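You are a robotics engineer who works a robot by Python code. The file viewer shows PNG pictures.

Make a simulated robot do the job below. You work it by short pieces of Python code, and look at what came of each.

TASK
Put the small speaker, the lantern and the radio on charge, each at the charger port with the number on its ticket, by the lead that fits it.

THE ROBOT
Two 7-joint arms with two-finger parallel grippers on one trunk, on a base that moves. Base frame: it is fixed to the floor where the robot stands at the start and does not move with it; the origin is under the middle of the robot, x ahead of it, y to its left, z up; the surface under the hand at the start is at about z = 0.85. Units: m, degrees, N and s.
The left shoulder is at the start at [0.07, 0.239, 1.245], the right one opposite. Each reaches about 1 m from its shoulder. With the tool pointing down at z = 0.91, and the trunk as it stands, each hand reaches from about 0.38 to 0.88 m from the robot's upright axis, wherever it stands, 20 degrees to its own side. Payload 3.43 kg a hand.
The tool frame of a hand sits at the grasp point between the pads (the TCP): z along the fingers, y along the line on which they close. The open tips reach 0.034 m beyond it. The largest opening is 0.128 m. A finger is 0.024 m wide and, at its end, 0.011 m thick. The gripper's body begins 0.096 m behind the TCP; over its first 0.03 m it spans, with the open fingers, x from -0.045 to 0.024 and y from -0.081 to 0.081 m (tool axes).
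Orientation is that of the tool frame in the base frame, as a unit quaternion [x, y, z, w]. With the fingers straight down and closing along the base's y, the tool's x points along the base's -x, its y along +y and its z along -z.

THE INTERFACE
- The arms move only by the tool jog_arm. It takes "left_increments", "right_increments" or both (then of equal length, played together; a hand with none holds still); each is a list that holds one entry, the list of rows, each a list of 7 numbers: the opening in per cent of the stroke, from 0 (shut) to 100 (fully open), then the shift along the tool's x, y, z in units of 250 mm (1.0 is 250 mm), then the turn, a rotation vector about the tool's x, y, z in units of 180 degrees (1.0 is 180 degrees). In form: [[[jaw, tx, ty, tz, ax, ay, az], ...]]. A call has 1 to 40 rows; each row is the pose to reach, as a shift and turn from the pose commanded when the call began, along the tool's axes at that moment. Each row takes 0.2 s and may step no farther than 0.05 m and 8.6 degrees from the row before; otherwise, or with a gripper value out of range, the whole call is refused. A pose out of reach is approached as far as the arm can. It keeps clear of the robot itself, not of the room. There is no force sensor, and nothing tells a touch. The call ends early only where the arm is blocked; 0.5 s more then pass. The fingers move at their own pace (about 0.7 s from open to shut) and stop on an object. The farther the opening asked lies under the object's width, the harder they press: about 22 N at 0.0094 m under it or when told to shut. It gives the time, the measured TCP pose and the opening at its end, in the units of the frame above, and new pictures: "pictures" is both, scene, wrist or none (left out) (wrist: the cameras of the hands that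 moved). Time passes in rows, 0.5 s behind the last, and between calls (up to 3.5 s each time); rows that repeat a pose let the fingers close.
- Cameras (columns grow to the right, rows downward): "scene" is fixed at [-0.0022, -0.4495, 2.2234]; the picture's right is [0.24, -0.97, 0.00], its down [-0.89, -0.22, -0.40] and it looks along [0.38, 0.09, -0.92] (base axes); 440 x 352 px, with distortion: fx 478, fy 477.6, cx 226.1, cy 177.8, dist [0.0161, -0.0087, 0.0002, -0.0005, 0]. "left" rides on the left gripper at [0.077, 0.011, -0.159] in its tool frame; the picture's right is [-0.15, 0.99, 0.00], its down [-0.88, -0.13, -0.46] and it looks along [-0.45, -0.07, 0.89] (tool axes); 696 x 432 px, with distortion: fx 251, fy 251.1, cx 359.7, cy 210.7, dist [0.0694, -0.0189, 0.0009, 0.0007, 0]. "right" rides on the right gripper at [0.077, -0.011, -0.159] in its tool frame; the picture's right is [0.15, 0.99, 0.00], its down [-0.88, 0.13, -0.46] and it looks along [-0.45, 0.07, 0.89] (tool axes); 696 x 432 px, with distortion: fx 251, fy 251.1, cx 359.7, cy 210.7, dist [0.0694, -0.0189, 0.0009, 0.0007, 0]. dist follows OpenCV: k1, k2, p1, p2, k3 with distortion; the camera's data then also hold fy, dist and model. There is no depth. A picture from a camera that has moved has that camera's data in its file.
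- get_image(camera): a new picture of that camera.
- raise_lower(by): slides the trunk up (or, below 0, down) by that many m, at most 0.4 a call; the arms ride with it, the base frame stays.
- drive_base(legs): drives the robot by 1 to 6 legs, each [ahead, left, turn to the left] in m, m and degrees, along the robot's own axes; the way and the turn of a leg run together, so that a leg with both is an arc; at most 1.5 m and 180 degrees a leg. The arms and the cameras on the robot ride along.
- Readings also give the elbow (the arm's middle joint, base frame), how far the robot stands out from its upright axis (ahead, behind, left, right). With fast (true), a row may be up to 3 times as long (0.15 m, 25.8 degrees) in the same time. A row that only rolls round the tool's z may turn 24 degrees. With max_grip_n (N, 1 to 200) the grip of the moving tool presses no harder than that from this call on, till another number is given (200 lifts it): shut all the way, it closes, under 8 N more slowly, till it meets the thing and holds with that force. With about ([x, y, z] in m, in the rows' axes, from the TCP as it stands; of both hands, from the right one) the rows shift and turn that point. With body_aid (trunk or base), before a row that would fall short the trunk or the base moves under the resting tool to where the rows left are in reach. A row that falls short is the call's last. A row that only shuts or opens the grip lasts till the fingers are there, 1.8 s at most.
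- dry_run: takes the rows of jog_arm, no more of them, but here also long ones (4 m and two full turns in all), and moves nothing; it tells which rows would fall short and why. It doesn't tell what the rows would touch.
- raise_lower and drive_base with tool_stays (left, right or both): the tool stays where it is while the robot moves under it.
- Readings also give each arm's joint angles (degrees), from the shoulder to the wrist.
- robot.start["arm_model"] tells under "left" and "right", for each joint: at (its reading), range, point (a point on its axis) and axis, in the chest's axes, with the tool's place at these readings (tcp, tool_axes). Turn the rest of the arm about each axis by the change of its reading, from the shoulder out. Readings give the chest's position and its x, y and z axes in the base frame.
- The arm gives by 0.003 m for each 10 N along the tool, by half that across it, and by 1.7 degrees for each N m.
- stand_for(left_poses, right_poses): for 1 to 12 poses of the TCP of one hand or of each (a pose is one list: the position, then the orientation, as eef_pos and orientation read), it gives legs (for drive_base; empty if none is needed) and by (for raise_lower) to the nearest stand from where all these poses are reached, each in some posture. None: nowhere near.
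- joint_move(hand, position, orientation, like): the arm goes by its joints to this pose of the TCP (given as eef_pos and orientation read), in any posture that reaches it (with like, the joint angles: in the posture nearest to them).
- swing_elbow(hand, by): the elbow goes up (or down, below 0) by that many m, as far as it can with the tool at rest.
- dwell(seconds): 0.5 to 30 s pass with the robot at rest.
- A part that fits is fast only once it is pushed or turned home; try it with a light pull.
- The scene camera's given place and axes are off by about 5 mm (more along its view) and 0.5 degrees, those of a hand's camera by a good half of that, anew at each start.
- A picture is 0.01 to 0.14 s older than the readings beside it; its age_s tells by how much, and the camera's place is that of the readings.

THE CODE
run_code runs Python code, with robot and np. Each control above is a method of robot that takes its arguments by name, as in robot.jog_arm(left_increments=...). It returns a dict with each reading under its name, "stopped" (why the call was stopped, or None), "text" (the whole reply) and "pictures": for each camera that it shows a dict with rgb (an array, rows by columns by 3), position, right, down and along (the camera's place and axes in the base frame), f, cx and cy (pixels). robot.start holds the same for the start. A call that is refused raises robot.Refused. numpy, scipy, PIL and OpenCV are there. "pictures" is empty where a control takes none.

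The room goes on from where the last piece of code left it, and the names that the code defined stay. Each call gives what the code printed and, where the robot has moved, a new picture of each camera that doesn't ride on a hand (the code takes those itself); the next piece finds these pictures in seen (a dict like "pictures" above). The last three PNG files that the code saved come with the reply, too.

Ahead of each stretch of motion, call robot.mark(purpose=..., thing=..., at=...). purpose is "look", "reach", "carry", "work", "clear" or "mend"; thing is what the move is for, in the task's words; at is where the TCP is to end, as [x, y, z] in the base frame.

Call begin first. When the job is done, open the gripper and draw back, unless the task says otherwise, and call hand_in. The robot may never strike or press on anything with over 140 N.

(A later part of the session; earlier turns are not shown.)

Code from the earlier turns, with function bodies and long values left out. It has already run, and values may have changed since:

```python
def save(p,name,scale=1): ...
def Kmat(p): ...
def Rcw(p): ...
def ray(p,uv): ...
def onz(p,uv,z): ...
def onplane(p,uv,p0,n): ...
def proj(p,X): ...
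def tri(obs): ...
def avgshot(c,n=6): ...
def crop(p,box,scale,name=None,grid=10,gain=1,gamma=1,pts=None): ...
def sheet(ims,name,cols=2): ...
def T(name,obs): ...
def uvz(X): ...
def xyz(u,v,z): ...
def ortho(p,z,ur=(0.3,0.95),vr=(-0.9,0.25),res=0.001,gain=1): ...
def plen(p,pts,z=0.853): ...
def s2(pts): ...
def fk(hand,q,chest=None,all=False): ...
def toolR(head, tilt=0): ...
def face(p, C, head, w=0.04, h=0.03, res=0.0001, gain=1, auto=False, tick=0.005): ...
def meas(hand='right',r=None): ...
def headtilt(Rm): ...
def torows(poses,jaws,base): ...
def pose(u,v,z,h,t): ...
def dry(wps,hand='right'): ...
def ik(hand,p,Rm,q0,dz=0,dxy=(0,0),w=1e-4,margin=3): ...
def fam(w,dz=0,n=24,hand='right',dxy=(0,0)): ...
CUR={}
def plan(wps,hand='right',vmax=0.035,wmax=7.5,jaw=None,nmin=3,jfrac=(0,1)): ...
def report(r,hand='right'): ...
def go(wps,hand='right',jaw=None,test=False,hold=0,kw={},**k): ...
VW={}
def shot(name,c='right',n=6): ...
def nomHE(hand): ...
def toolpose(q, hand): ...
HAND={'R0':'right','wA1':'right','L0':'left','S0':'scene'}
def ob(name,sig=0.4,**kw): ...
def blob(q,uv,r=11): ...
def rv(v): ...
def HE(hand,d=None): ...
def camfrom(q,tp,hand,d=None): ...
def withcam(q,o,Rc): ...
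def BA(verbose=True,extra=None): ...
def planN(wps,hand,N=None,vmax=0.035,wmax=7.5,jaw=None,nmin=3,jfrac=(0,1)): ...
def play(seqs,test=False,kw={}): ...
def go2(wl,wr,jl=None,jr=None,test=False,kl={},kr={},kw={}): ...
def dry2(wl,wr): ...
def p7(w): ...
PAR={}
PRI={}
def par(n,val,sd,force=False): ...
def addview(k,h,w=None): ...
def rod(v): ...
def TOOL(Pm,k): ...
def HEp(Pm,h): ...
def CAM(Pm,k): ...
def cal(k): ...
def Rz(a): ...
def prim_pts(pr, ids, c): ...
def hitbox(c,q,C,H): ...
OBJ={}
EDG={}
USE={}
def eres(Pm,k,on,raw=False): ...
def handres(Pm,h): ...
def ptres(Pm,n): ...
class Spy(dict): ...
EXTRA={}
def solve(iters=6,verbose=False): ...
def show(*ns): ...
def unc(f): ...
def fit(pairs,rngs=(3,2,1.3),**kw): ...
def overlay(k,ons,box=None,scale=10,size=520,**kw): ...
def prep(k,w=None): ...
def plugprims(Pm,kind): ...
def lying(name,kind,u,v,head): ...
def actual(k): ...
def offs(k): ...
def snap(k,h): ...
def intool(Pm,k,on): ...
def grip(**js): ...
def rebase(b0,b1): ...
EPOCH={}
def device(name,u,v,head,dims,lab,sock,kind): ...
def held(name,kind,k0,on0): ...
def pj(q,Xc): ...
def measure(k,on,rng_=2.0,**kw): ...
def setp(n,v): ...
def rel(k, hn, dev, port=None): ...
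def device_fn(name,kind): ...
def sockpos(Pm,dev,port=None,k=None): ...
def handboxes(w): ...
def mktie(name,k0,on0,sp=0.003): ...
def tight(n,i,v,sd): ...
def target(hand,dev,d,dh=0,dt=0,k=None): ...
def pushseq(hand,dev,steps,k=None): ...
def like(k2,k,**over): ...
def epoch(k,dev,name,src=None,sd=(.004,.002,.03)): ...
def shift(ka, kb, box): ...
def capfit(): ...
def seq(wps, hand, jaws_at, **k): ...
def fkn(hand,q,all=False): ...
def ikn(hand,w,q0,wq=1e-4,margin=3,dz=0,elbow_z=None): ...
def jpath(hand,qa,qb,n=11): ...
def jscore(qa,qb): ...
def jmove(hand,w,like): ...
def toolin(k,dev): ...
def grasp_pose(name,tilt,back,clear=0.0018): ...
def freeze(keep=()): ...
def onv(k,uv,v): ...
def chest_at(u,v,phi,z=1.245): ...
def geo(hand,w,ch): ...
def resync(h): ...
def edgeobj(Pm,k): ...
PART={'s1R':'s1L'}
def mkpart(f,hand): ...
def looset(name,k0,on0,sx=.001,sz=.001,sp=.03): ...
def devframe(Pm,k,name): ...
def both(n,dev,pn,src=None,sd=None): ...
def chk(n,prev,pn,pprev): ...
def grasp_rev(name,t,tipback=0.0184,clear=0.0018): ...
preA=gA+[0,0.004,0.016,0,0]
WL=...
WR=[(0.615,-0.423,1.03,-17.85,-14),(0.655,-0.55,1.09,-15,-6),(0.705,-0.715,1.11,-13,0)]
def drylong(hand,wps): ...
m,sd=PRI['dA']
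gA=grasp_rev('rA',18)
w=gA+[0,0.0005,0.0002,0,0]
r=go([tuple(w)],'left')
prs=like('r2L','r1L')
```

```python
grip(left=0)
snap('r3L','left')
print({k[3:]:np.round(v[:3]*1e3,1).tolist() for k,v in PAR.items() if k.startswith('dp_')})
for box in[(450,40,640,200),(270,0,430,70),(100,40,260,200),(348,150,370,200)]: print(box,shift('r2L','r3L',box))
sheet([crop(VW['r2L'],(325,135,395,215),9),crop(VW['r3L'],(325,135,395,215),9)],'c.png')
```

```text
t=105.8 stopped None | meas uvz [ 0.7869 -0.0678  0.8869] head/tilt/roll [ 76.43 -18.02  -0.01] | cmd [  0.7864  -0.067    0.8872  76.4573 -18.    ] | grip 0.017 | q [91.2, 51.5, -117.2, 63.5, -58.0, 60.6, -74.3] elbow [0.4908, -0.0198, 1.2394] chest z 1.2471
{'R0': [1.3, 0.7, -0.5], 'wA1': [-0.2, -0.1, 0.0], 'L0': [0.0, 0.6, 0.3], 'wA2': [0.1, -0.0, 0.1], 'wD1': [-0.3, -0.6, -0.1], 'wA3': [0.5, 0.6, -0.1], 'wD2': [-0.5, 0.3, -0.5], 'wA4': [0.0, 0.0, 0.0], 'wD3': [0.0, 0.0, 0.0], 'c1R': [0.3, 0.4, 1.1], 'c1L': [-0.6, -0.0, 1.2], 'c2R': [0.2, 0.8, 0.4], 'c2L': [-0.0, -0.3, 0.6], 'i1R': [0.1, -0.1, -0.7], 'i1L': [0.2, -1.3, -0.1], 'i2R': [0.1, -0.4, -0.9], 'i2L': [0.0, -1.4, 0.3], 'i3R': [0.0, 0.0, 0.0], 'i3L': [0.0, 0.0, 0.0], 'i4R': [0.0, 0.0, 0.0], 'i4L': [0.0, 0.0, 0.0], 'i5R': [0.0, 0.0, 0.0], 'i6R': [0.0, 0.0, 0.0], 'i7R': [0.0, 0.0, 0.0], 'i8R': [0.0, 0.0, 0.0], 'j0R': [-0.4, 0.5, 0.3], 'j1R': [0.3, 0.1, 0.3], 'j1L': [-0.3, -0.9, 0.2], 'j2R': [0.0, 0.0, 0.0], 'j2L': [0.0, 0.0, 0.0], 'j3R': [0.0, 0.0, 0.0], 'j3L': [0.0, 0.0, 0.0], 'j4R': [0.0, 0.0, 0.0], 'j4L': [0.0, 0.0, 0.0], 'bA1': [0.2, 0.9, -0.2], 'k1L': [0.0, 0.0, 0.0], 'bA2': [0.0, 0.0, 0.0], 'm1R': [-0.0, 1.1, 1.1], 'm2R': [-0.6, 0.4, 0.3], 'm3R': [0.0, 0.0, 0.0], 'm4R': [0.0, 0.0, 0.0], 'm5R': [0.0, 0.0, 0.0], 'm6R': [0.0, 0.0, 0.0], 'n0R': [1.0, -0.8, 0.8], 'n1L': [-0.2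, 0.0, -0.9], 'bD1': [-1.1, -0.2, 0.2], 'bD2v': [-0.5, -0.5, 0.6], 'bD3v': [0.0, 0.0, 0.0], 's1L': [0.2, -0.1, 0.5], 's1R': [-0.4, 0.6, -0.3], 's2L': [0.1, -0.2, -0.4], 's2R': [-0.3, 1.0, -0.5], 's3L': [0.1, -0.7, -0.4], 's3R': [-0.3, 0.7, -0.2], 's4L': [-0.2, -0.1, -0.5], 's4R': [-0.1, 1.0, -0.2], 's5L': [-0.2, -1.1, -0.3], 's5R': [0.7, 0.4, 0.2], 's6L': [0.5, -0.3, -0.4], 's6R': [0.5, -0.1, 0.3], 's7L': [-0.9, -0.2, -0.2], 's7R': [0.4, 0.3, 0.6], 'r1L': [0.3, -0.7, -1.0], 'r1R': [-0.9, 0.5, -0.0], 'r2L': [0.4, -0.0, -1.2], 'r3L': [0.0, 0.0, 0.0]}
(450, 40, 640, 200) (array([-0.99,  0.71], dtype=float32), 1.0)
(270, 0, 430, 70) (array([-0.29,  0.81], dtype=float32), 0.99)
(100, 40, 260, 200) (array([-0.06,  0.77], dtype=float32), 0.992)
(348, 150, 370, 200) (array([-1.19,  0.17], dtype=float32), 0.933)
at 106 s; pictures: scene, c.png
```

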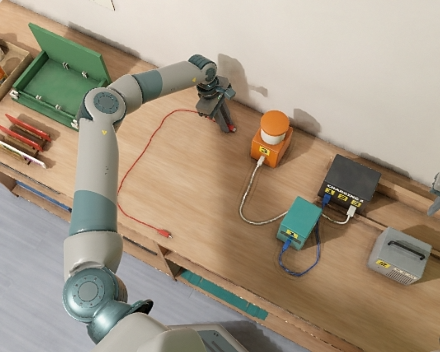

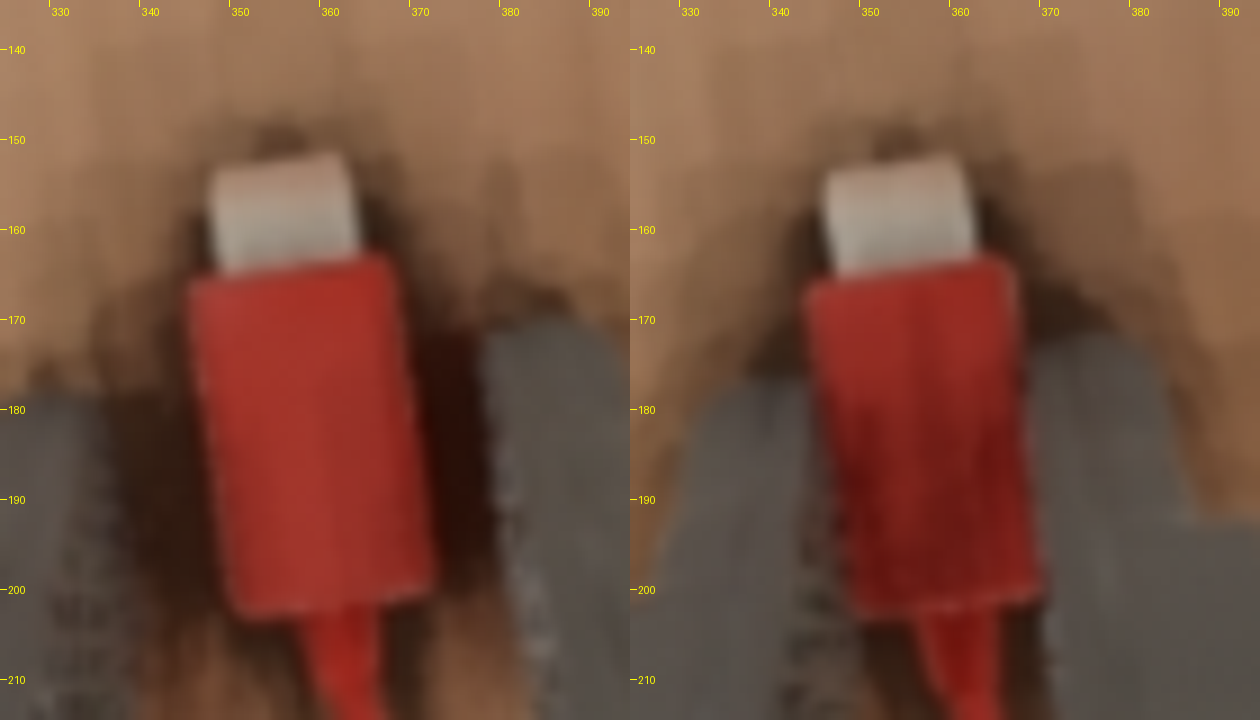

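```python
par('dAr',PAR['dA'],[.0003,.001,.0001,.002,.0005,.0002],True); PAR['dAr'][3]=0.009; PRI['dAr'][0][3]=0.009
_pp=plugprims
def plugprims(Pm,kind):
    l,w,h,tl,tw,th=Pm['d'+kind]; pr={'body':('box',[-l/2,0,0],[l/2,w/2,h/2],Pm['bev'][0])}
    pr['tip']=('box',[tl/2-.0005,0,0],[tl/2+.0005,tw/2,th/2],0.0003 if kind[0]=='A' else 0.0006) if kind[0] in'AC' else ('cyl',np.array([tl/2,0,0]),tl/2,tw/2)
    pr['_relief']=('box',[-l-.02,0,-0.001],[.02,.0036,.0045],0); return pr
def lying2(name,kind,p,sd=(.003,.003,.05)):
    par('p_'+name,p,sd,True)
    def f(Pm,k):
        u,v,a=Pm['p_'+name]; return xyz(u,v,Pm['ztab'][0]+Pm['d'+kind][2]/2),Rz(a),plugprims(Pm,kind)
    OBJ[name]=f
lying2('rAn','Ar',PAR['p_rA']); lying2('rA3','Ar',PAR['p_rA']+[0.0007,0,0])
for k in('r1L','r2L'): EDG.pop((k,'rA')); USE.pop((k,'rA')); USE[k,'rAn']=((),())
USE['r3L','rA3']=((),()); USE['r3L','lan']=USE['r2L','lan']; EPOCH['r3L','lan']='p_lanF'
fit([('r1L','rAn'),('r2L','rAn'),('r3L','rA3'),('r3L','lan'),('r2L','lan'),('r1L','lan')])
np.set_printoptions(precision=4,suppress=True)
for k in('r1L','r2L','r3L'): print(k,actual(k),PAR['dp_'+k],unc(lambda Pm:1e3*TOOL(Pm,k)[0])[1])
print(PAR['dAr'],PAR['dA'],PAR['d_lan'],PAR['ztab'],intool(PAR,'r2L','rAn')*1e3,intool(PAR,'r3L','rA3')*1e3,np.degrees(PAR['p_rA3'][2]))
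sheet([overlay('r2L',['rAn'],(325,135,395,215),9),overlay('r3L',['rA3'],(325,135,395,215),9),overlay('r3L',['lan'],(250,0,430,60),3)],'c.png')
```

```text
cost 3999.6 n 11753 iters 1
{('r1L', 'rAn'): (82, 0.11), ('r2L', 'rAn'): (88, 0.08), ('r3L', 'rA3'): (56, 0.08), ('r3L', 'lan'): (36, 0.11), ('r2L', 'lan'): (35, 0.11), ('r1L', 'lan'): (42, 0.1)}
r1L [  0.7867  -0.0644   0.903   76.4539 -18.07    -0.1423] [ 0.0004 -0.0011 -0.0005  0.0002 -0.0003  0.0005] [0.2312 0.2475 0.3393]
r2L [  0.7873  -0.0668   0.8858  76.4463 -17.9817  -0.1425] [ 0.0006 -0.0004 -0.0007  0.0004 -0.0001  0.0004] [0.2293 0.245  0.3188]
r3L [  0.787   -0.0672   0.8859  76.4325 -18.0237  -0.0287] [ 0.0007 -0.0004 -0.0009  0.0002 -0.0002  0.0005] [0.2492 0.2658 0.3626]
[0.0303 0.0187 0.0119 0.0091 0.0124 0.0044] [0.0303 0.0181 0.0119 0.0077 0.0123 0.0046] [0.1005 0.0896 0.1096] [0.8491] [18.9554  0.657  38.4487] [18.876  -0.5072 38.5613] 256.9230244448978
at 106 s; pictures: c.png
```

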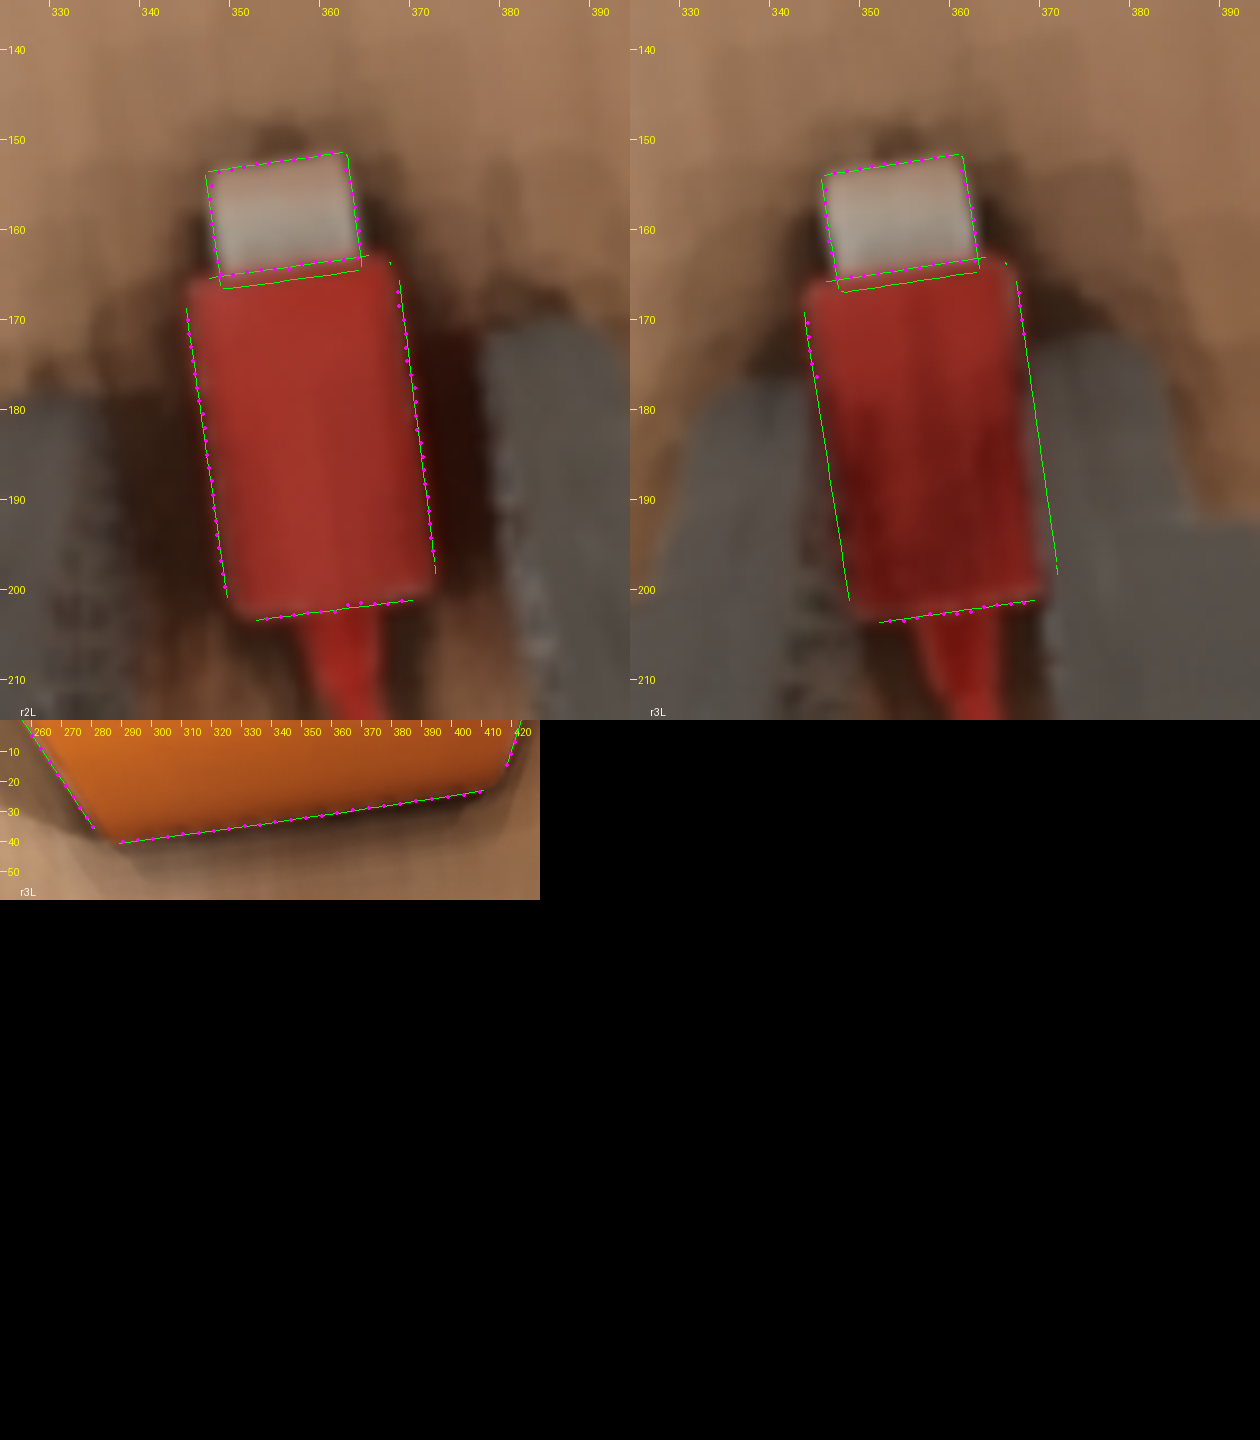

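```python
def heldrev(name,kind,k0,on0,sz=0.0003):
    t,Rt=TOOL(PAR,k0); O,Ro,_=OBJ[on0](PAR,k0); p0=Rt.T@(O-t)
    tl=np.radians(headtilt(Rt)[1]); Rn=np.array([[-np.cos(tl),0,-np.sin(tl)],[0,1,0],[np.sin(tl),0,-np.cos(tl)]])@np.diag([-1.,-1,1])
    par('h_'+name,[p0[0],p0[1],p0[2],0,0,0],[.003,.001,.003,.004,.02,.004],True)
    def f(Pm,k):
        if HAND[k]!='left': k=PART[k]
        t,Rt=TOOL(Pm,k); d=Pm[EPOCH.get((k,name),'h_'+name)]; return t+Rt@d[:3],Rt@Rn@rod(d[3:]),plugprims(Pm,kind)
    OBJ[name]=f; looset(name,k0,on0,.0005,sz,.008)
heldrev('hrA','Ar','r3L','rA3'); print(EXTRA['tie_hrA'](PAR), OBJ['hrA'](PAR,'r3L')[1].round(3))
def tcp_for(hn,k,dev,port,x,kdev,t):
    # the TCP pose (reversed hand) that puts the held plug's shoulder x before the socket
    S_,Rs=sockpos(PAR,dev,port,kdev); h=np.degrees(np.arctan2(Rs[1,0],Rs[0,0]))+180
    Rt=toolR(h,-t); return np.r_[uvz(S_+Rs@np.array([x,0,0])-Rt@PAR['h_'+hn][:3]),h,-t]
w2=tcp_for('hrA','r3L','chg',2,-0.020,'r1R',18); print(w2)
CARRY=[(0.778,-0.068,0.925,76.5,-18),(0.62,-0.10,0.94,76.6,-18),(0.49,-0.24,0.95,80,-18),(0.44,-0.40,0.96,105,-18),(0.47,-0.508,0.96,145,-18),(0.56,-0.517,0.955,166.7,-18),(0.622,-0.505,0.94,166.7,-18),tuple(w2)]
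go(CARRY,'left',test=True)
Wi,_=plan(CARRY,'left'); print(np.round(Wi,3))
```

```text
[ 0.  0. -0.] [[-0.235  0.972 -0.   ]
 [-0.972 -0.235  0.   ]
 [-0.     0.001  1.   ]]
[  0.656   -0.5013   0.925  166.6421 -18.    ]
31 rows: every row is in reach
[[  0.786  -0.067   0.891  76.462 -18.   ]
 [  0.783  -0.067   0.913  76.483 -18.   ]
 [  0.758  -0.071   0.931  76.522 -18.   ]
 [  0.725  -0.076   0.934  76.538 -18.   ]
 [  0.691  -0.082   0.936  76.55  -18.   ]
 [  0.658  -0.089   0.938  76.566 -18.   ]
 [  0.625  -0.098   0.94   76.594 -18.   ]
 [  0.594  -0.113   0.942  76.734 -18.   ]
 [  0.568  -0.135   0.944  77.083 -18.   ]
 [  0.544  -0.159   0.945  77.595 -18.   ]
 [  0.523  -0.186   0.947  78.259 -18.   ]
 [  0.504  -0.214   0.948  79.098 -18.   ]
 [  0.488  -0.244   0.95   80.206 -18.   ]
 [  0.474  -0.276   0.953  82.905 -18.   ]
 [  0.462  -0.307   0.955  87.153 -18.   ]
 [  0.451  -0.34    0.957  92.523 -18.   ]
 [  0.443  -0.373   0.959  98.946 -18.   ]
 [  0.44   -0.405   0.96  106.231 -18.   ]
 [  0.442  -0.433   0.96  113.556 -18.   ]
 [  0.446  -0.458   0.96  120.881 -18.   ]
 [  0.452  -0.479   0.96  128.205 -18.   ]
 [  0.459  -0.495   0.96  135.53  -18.   ]
 [  0.467  -0.506   0.96  142.854 -18.   ]
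 [  0.481  -0.511   0.96  150.178 -18.   ]
 [  0.503  -0.514   0.959 157.504 -18.   ]
 [  0.535  -0.516   0.957 164.423 -18.   ]
 [  0.569  -0.516   0.954 166.7   -18.   ]
 [  0.601  -0.509   0.946 166.7   -18.   ]
 [  0.633  -0.504   0.936 166.692 -18.   ]
 [  0.652  -0.502   0.927 166.651 -18.   ]
 [  0.656  -0.501   0.925 166.642 -18.   ]]
at 106 s; pictures: scene
```

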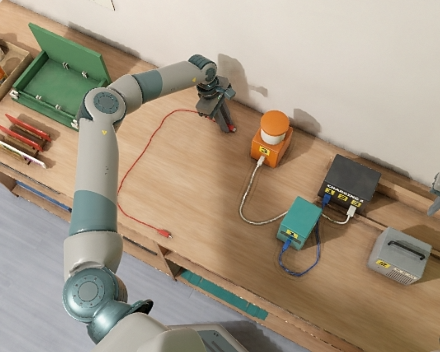

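```python
robot.mark(purpose='carry',thing='red lead, charger end, to port 2',at=[float(x) for x in xyz(*w2[:3])])
r=go(CARRY,'left')
if r:
    snap('t1L','left'); snap('t1R','right'); PART['t1R']='t1L'; save(VW['t1L'],'a.png',2); save(VW['t1R'],'b.png',2)
```

```text
t=113.2 stopped None | meas uvz [ 0.6552 -0.5032  0.9245] head/tilt/roll [166.48 -17.98   0.19] | cmd [  0.656   -0.5013   0.925  166.6421 -18.    ] | grip 0.017 | q [90.0, 13.2, -104.4, 89.5, -108.7, 76.5, 96.1] elbow [0.4899, -0.3027, 1.2371] chest z 1.2439
at 113 s; pictures: scene, a.png, b.png
```

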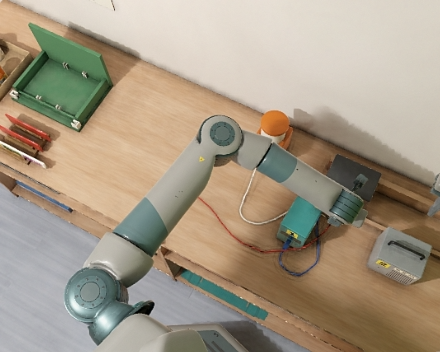

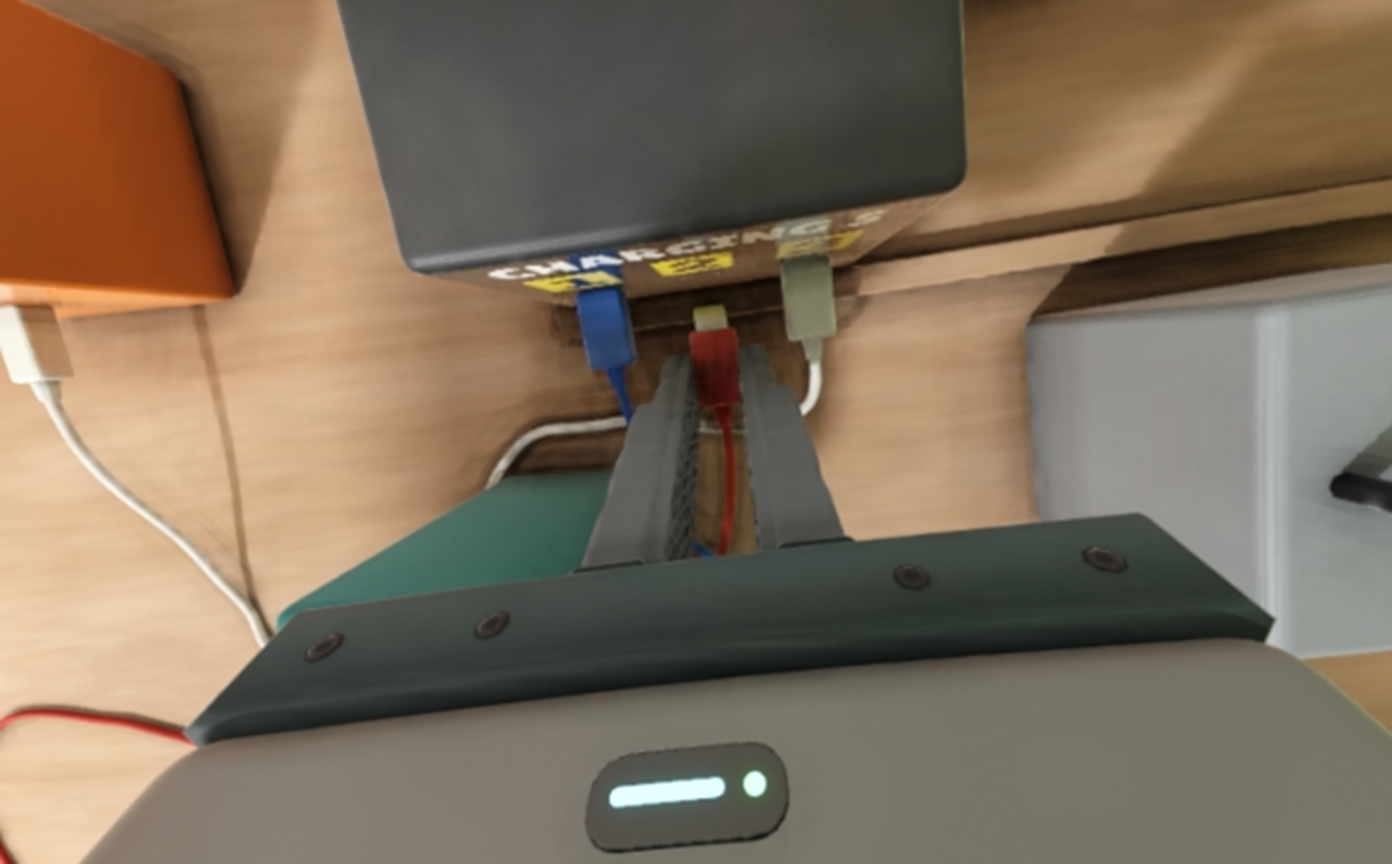

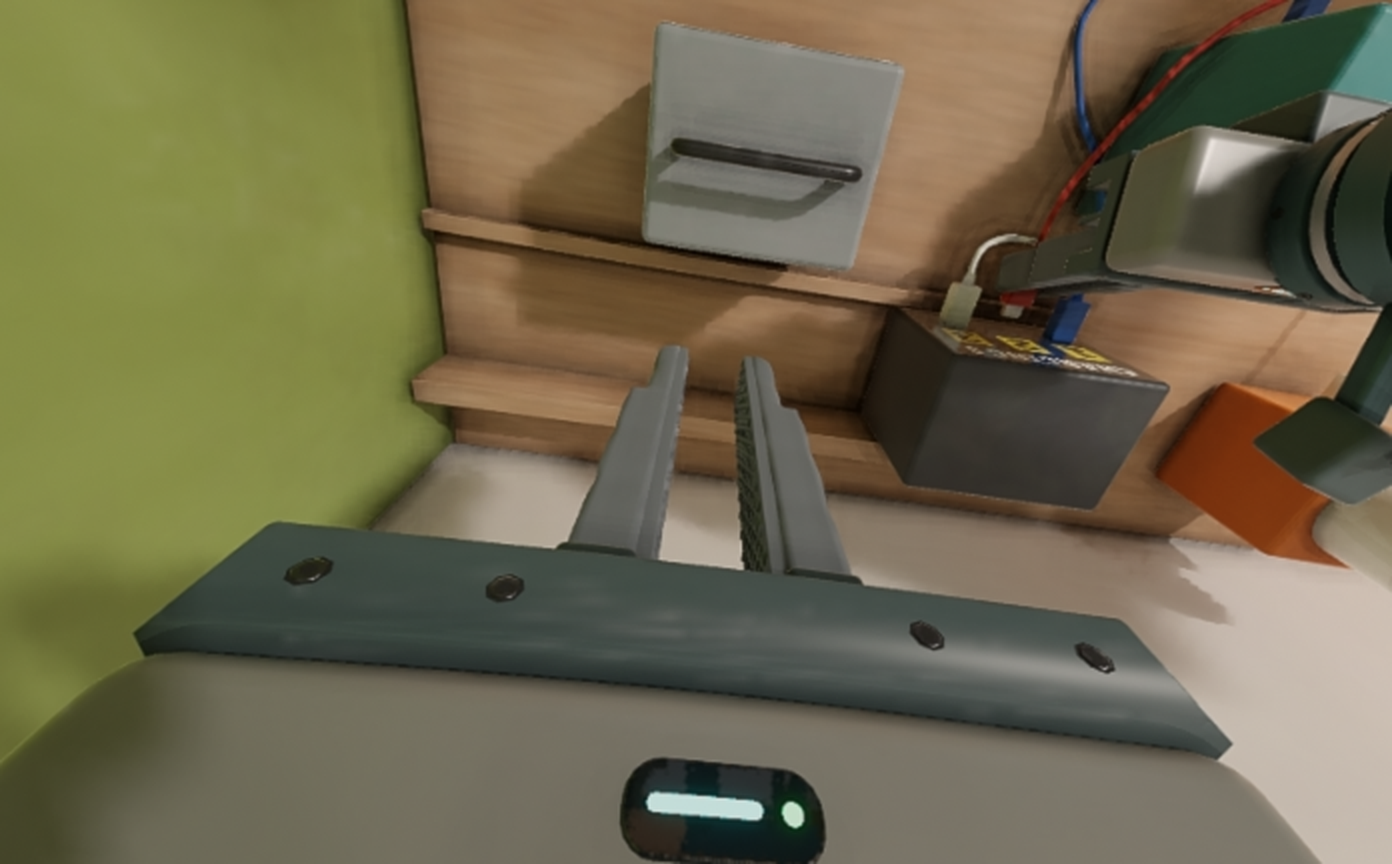

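```python
def seated(name,kind,dev,port):
    par('q_'+name,np.zeros(6),[.001,.0002,.0002,.003,.01,.01],True)
    def f(Pm,k):
        S_,Rs=sockpos(Pm,dev,port,k); d=Pm['q_'+name]; pr=plugprims(Pm,kind); del pr['tip']; return S_+Rs@d[:3],Rs@rod(d[3:]),pr
    OBJ[name]=f
seated('pB','A','chg',1); seated('pW','A','chg',3)
for k in('t1L','t1R'): EPOCH[k,'chg']='p_chg4'; EPOCH[k,'lan']='p_lanF'; EPOCH[k,'spk']='p_spkF'
sheet([overlay('t1L',['chg','pB','pW','hrA'],(270,100,440,215),6,gain=1.8),overlay('t1R',['chg','pB','pW','hrA'],(460,130,560,190),9,gain=1.8),overlay('t1L',['chg','lan','rad','spk'],(0,0,696,340),1),crop(VW['t1R'],(460,130,560,190),9,gain=1.8)],'c.png')
```

```text
at 113 s; pictures: none, as the robot has not moved
```

```python
sheet([overlay('t1L',['chg','pB','pW','hrA'],(275,105,435,215),6,gain=1.8),overlay('t1R',['chg','pB','pW','hrA'],(460,130,560,190),9,gain=1.8),overlay('t1L',['chg','lan','rad','spk'],(0,0,696,340),1),crop(VW['t1R'],(460,130,560,190),9,gain=1.8)],'c.png')
```

```text
at 113 s; pictures: c.png
```

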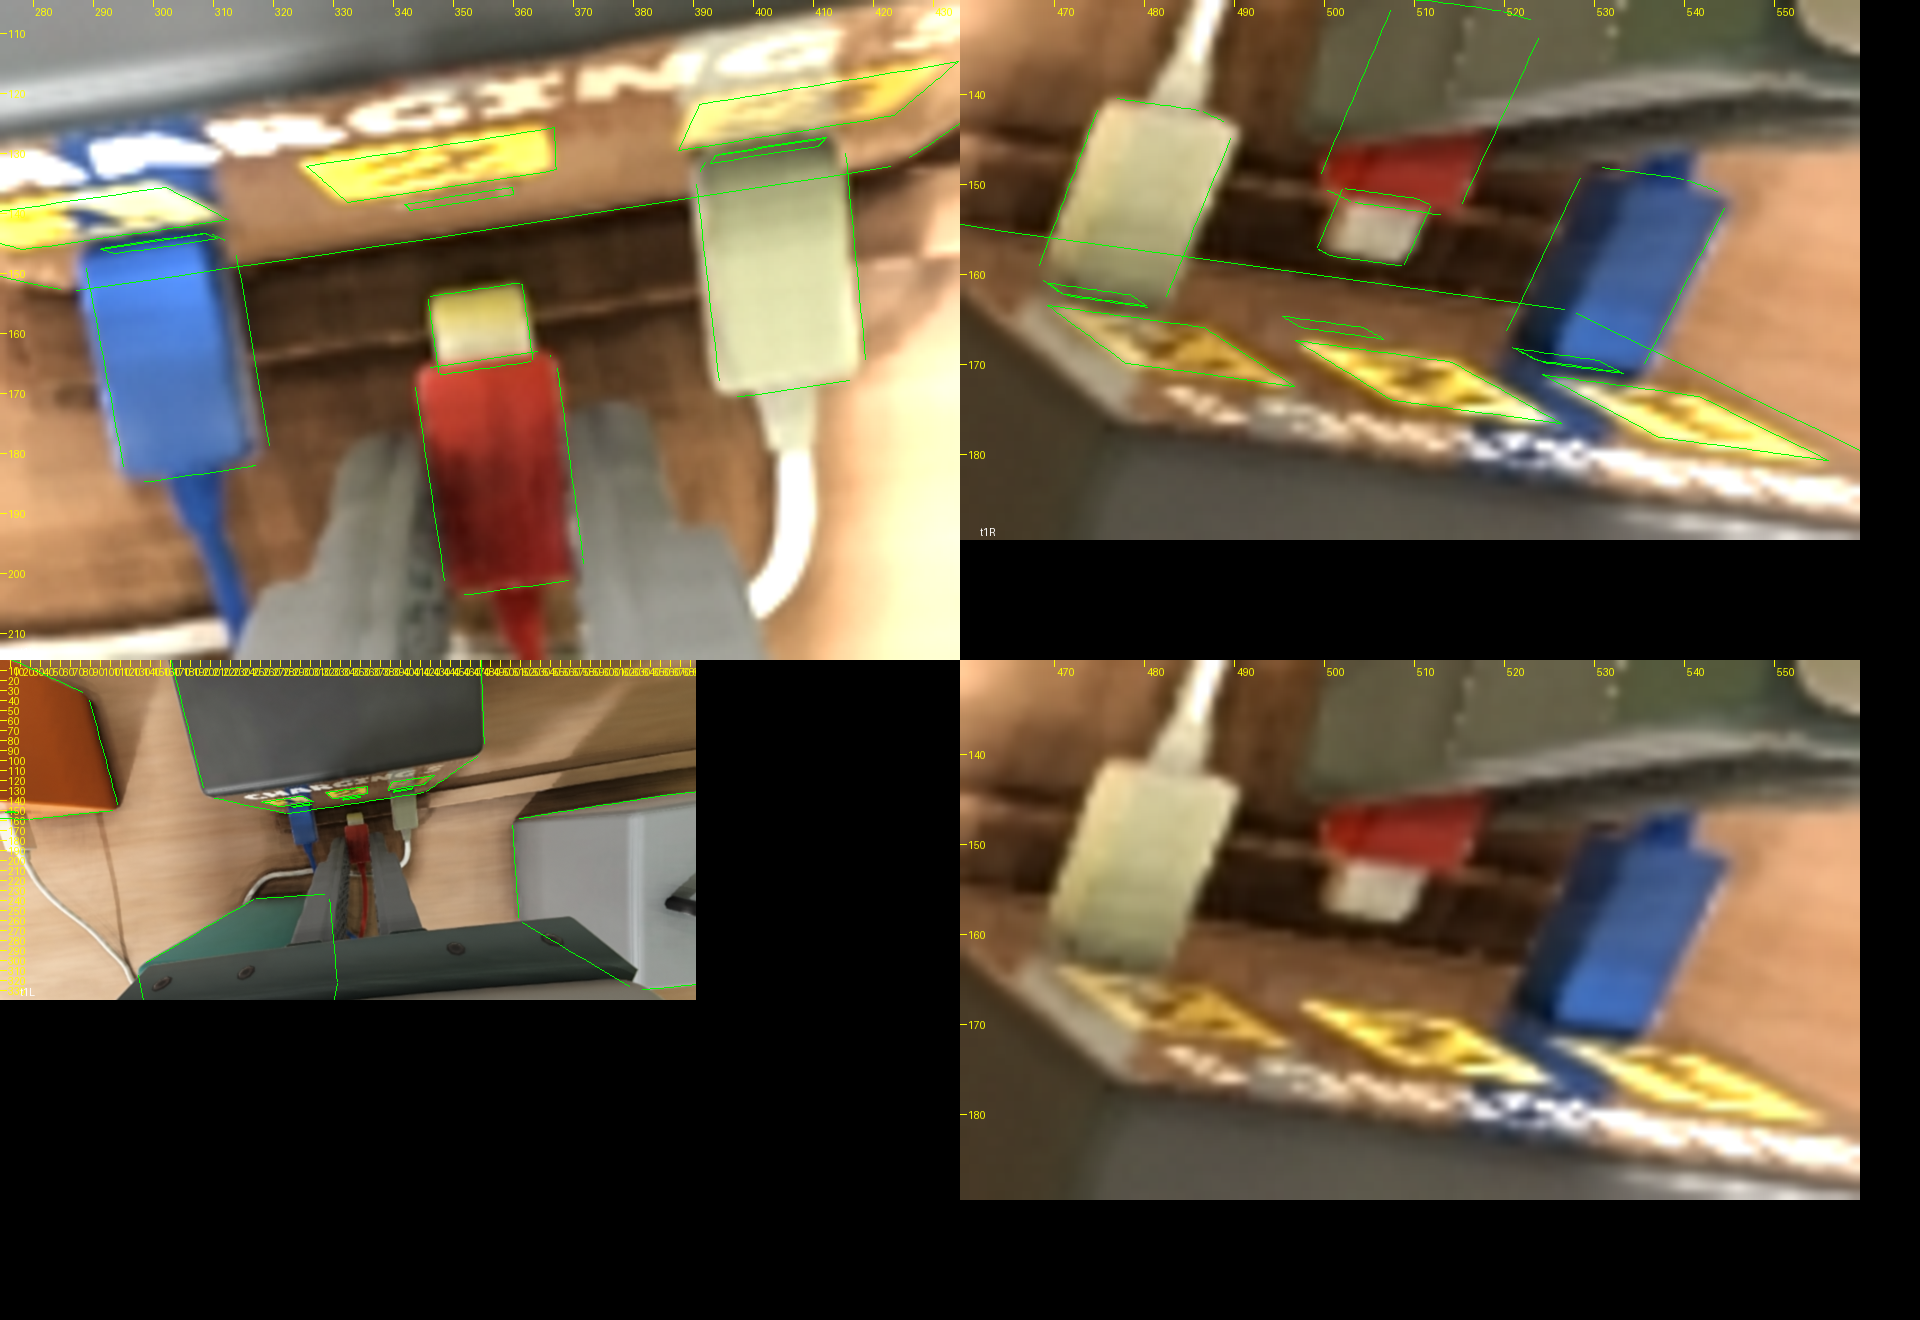

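```python
nos=('sock1','sock2','sock3')
USE['t1L','chg']=(nos+(('body',6),('body',7),'lab1','lab3'),('pB','pW')); USE['t1R','chg']=(nos+(('body',6),('body',7),'lab1','lab3'),('pB','pW'))
for k in('t1L','t1R'): USE[k,'pB']=((),()); USE[k,'pW']=((),())
USE['t1L','lan']=(('sock','lab'),()); USE['t1L','rad']=(('sock','lab'),()); USE['t1L','spk']=(('sock','lab'),()); USE['t1R','rad']=(('sock','lab'),())
USE['t1L','hrA']=((),()); USE['t1R','hrA']=(('body',),())
prs=[(k,o) for (k,o) in USE if k in('t1L','t1R')]
fit([a for a in prs if a[1]!='hrA'],rngs=(3,2)); fit(prs,rngs=(2,1.3))
for n in['h_hrA','q_pB','q_pW','p_chg4','dp_t1L','dp_t1R','dp_r3L','dAr']: print(n,PAR[n])
print(EXTRA['tie_hrA'](PAR)); r_=rel('t1L','hrA','chg',2); print(np.round(offs('t1L')*[1e3,1e3,1e3,1,1],2))
sheet([overlay('t1L',['chg','pB','pW','hrA'],(275,105,435,215),6,gain=1.8),overlay('t1R',['chg','pB','pW','hrA'],(460,130,560,190),9,gain=1.8),overlay('t1L',['chg'],(160,0,500,160),2,gain=1.5),overlay('t1R',['hrA'],(490,140,525,168),20,gain=1.8)],'c.png')
```

```text
cost 4338.0 n 12474 iters 4
{('t1L', 'chg'): (128, 0.24), ('t1R', 'chg'): (153, 0.2), ('t1L', 'pB'): (61, 0.22), ('t1L', 'pW'): (60, 0.11), ('t1R', 'pB'): (33, 0.34), ('t1R', 'pW'): (34, 0.3), ('t1L', 'lan'): (61, 0.18), ('t1L', 'rad'): (53, 0.1), ('t1L', 'spk'): (40, 0.22), ('t1R', 'rad'): (95, 0.24)}
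cost 4330.5 n 12539 iters 1
{('t1L', 'chg'): (128, 0.24), ('t1R', 'chg'): (152, 0.2), ('t1L', 'pB'): (61, 0.21), ('t1L', 'pW'): (60, 0.11), ('t1R', 'pB'): (33, 0.39), ('t1R', 'pW'): (34, 0.31), ('t1L', 'lan'): (60, 0.16), ('t1L', 'rad'): (52, 0.11), ('t1L', 'spk'): (40, 0.2), ('t1R', 'rad'): (95, 0.23), ('t1L', 'hrA'): (57, 0.1), ('t1R', 'hrA'): (11, 0.18)}
h_hrA [ 0.019  -0.0003  0.0378 -0.0004 -0.0013  0.0001]
q_pB [ 0.001   0.0002  0.0001 -0.0012  0.0021  0.0075]
q_pW [ 0.001   0.0001  0.0001  0.001   0.0065 -0.0049]
p_chg4 [ 0.7058 -0.4999 -0.2347]
dp_t1L [-0.0005 -0.0006 -0.0007  0.0015 -0.0013 -0.0003]
dp_t1R [-0.0002 -0.0003 -0.      0.0004 -0.0004  0.0006]
dp_r3L [ 0.0006 -0.0007 -0.0013  0.0002 -0.0002  0.0004]
dAr [0.0302 0.0187 0.0119 0.0091 0.0124 0.0044]
[-0.0894  1.1722  0.1666]
t1L hrA in chg 2 mm/deg [-21.14  -1.2   -0.32  -0.12  -0.08   0.02] sd [0.08 0.09 0.31 0.23 0.42 0.21]
[-1.13 -0.8  -1.09 -0.08 -0.03]
at 113 s; pictures: c.png
```

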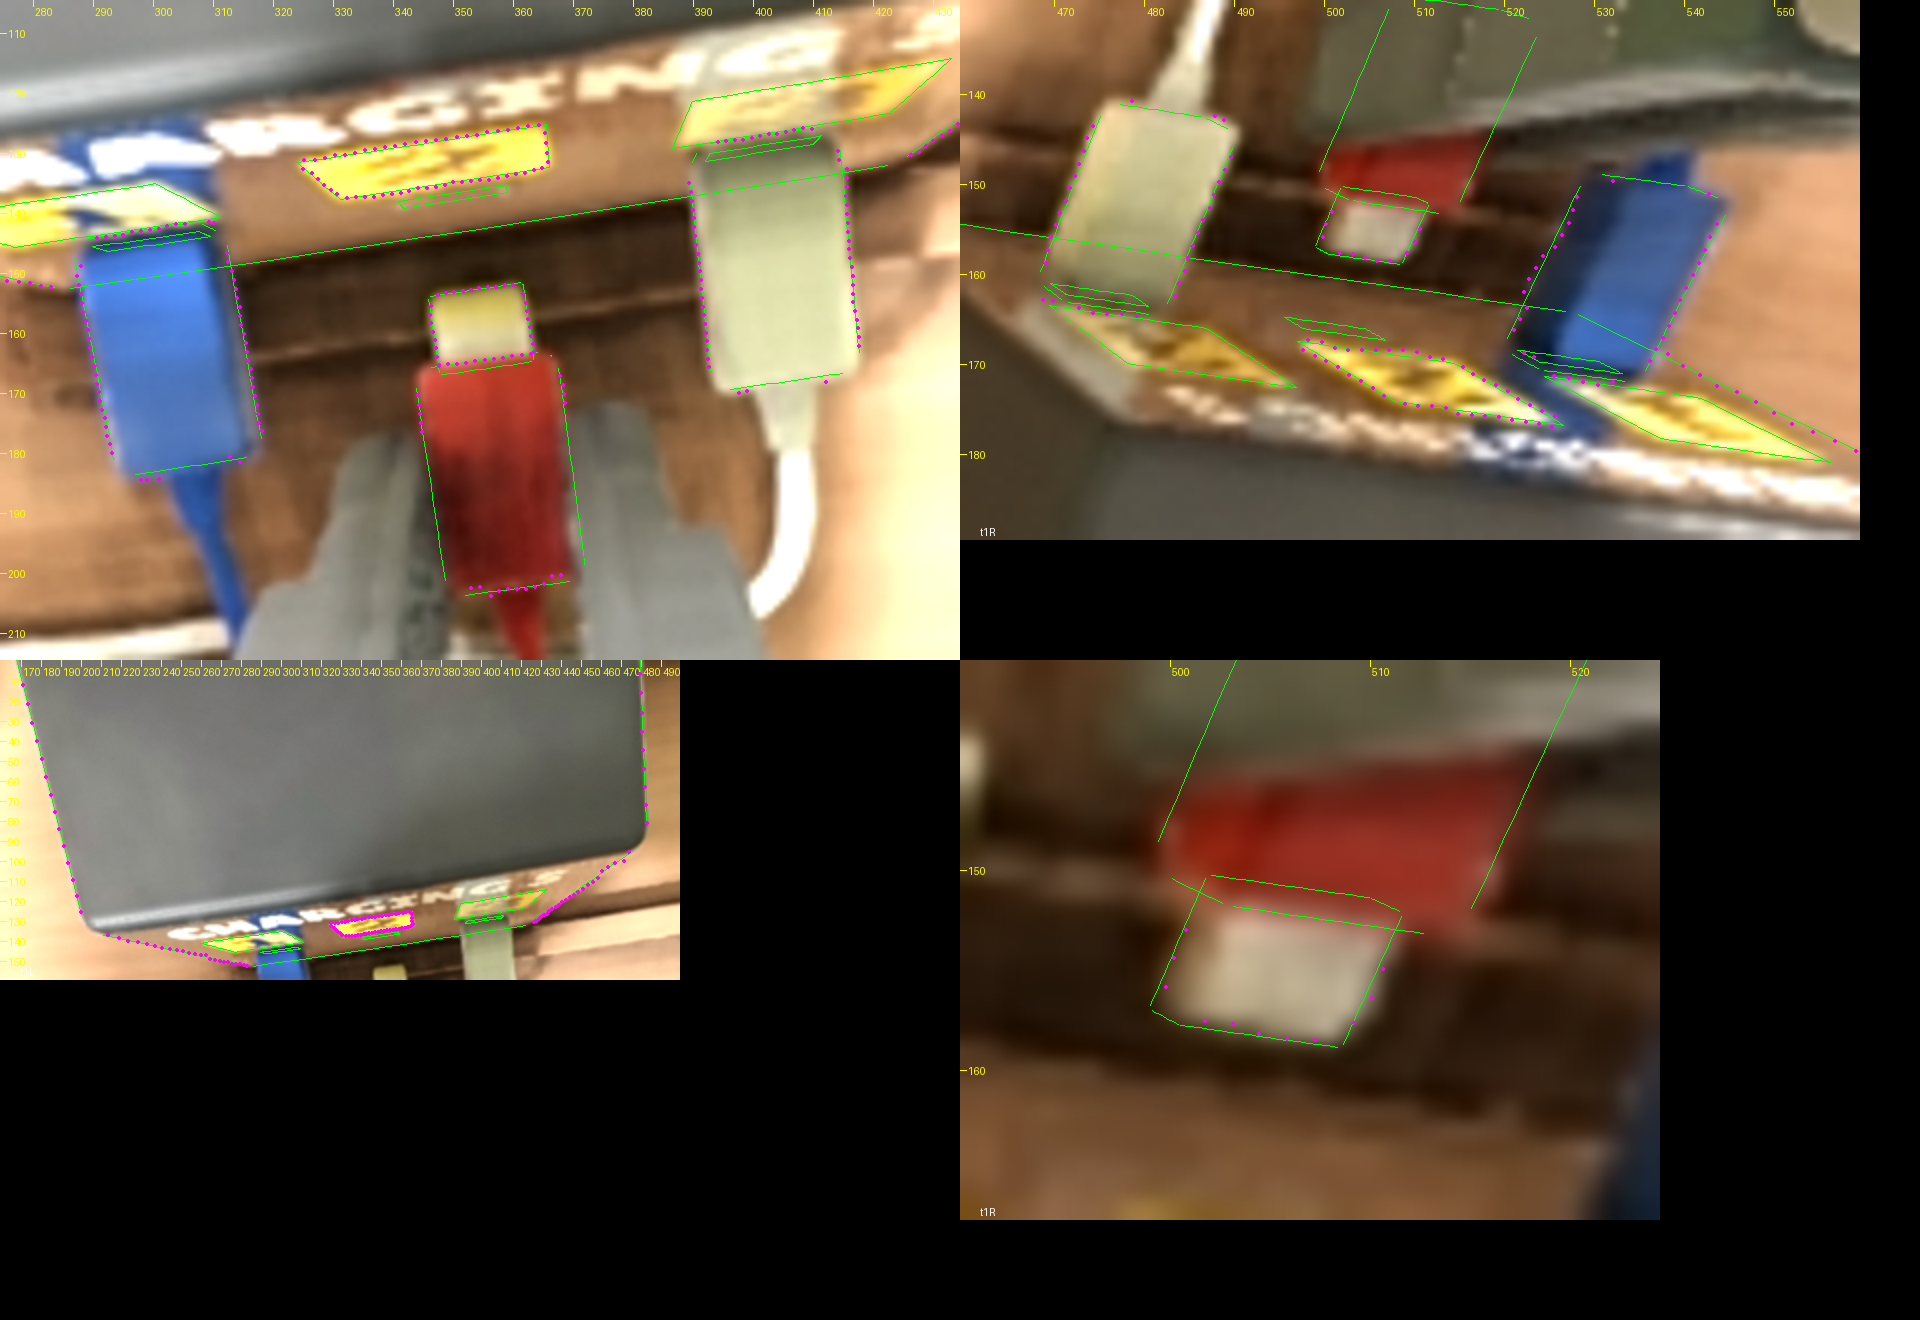

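```python
for o in('pB','pW'): USE['t1L',o]=((('body',4),('body',6)),())
print({o:np.unique(EDG['t1L',o]['body'][0][:,0],return_counts=True) for o in('pB','pW')})
robot.mark(purpose='work',thing='red lead into port 2',at=[float(x) for x in xyz(*target('left','chg',[21,1,0.6],k='t1L')[:3])])
r=play({'left':pushseq('left','chg',[[3,0.6,0.4],[7,1.0,0.6],[9.8,1.0,0.6]],k='t1L')})
def chkA(n,prev,pn='p_chg4',tipR=True,tipL=True):
    snap(n+'L','left'); snap(n+'R','right'); PART[n+'R']=n+'L'
    if pn not in PAR: par(pn,PAR[EPOCH[prev+'L','chg']],[.001,.0006,.008])
    for k in(n+'L',n+'R'): EPOCH[k,'chg']=pn; EPOCH[k,'lan']='p_lanF'; EPOCH[k,'spk']='p_spkF'
    prs=like(n+'L',prev+'L')+like(n+'R',prev+'R')
    USE[n+'L','hrA']=((),()) if tipL else (('tip',),()); prs.append((n+'L','hrA'))
    if tipR: USE[n+'R','hrA']=(('body',),()); prs.append((n+'R','hrA'))
    fit(prs,rngs=(3,2,1.3))
    print(PAR['h_hrA'],EXTRA['tie_hrA'](PAR),PAR[pn],PAR['q_pB'][:3],PAR['q_pW'][:3]); r_=rel(n+'L','hrA','chg',2); print(np.round(offs(n+'L')*[1e3,1e3,1e3,1,1],2),PAR['dp_'+n+'L'])
    sheet([overlay(n+'L',['chg','pB','pW','hrA'],(275,115,435,225),6,gain=1.8),crop(VW[n+'L'],(275,115,435,225),6,gain=1.8),overlay(n+'R',['chg','pB','pW','hrA'],(460,130,560,190),9,gain=1.8),crop(VW[n+'R'],(460,130,560,190),9,gain=1.8)],'c.png')
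for o in('pB','pW'): measure('t1L',o,rng_=2)
chkA('t2','t1')
```

```text
{'pB': (array([ 0.,  3.,  4.,  7.,  9., 10.]), array([22, 21, 11,  3,  2,  2])), 'pW': (array([1., 2., 4., 7.]), array([22, 23, 12,  3]))}
t=114.1 stopped None | meas uvz [ 0.6652 -0.4998  0.9243] head/tilt/roll [166.59 -17.87   0.22] | cmd [  0.6658  -0.5002   0.9256 166.6421 -18.    ] | grip 0.017 | q [89.9, 13.3, -104.2, 87.8, -108.3, 76.1, 94.2] elbow [0.4914, -0.3003, 1.2351] chest z 1.2439
cost 4632.1 n 13268 iters 1
{('t2L', 'chg'): (124, 0.15), ('t2L', 'pB'): (54, 0.19), ('t2L', 'pW'): (53, 0.12), ('t2L', 'lan'): (62, 0.12), ('t2L', 'rad'): (50, 0.1), ('t2L', 'spk'): (32, 0.2), ('t2R', 'chg'): (151, 0.2), ('t2R', 'pB'): (33, 0.34), ('t2R', 'pW'): (34, 0.23), ('t2R', 'rad'): (96, 0.23), ('t2L', 'hrA'): (55, 0.21), ('t2R', 'hrA'): (8, 0.24)}
[ 0.0191 -0.0003  0.0377 -0.0011 -0.0001 -0.0002] [-0.1674  0.5823  0.0039] [ 0.7058 -0.4999 -0.2352] [0.0009 0.0002 0.0003] [0.0005 0.0001 0.0002]
t2L hrA in chg 2 mm/deg [-10.1    0.62   0.25  -0.17   0.11   0.03] sd [0.06 0.07 0.27 0.23 0.42 0.2 ]
[ 0.11  0.15 -1.13 -0.07  0.1 ] [ 0.0004 -0.0012 -0.0001  0.0013 -0.0011 -0.0002]
at 114 s; pictures: scene, c.png
```

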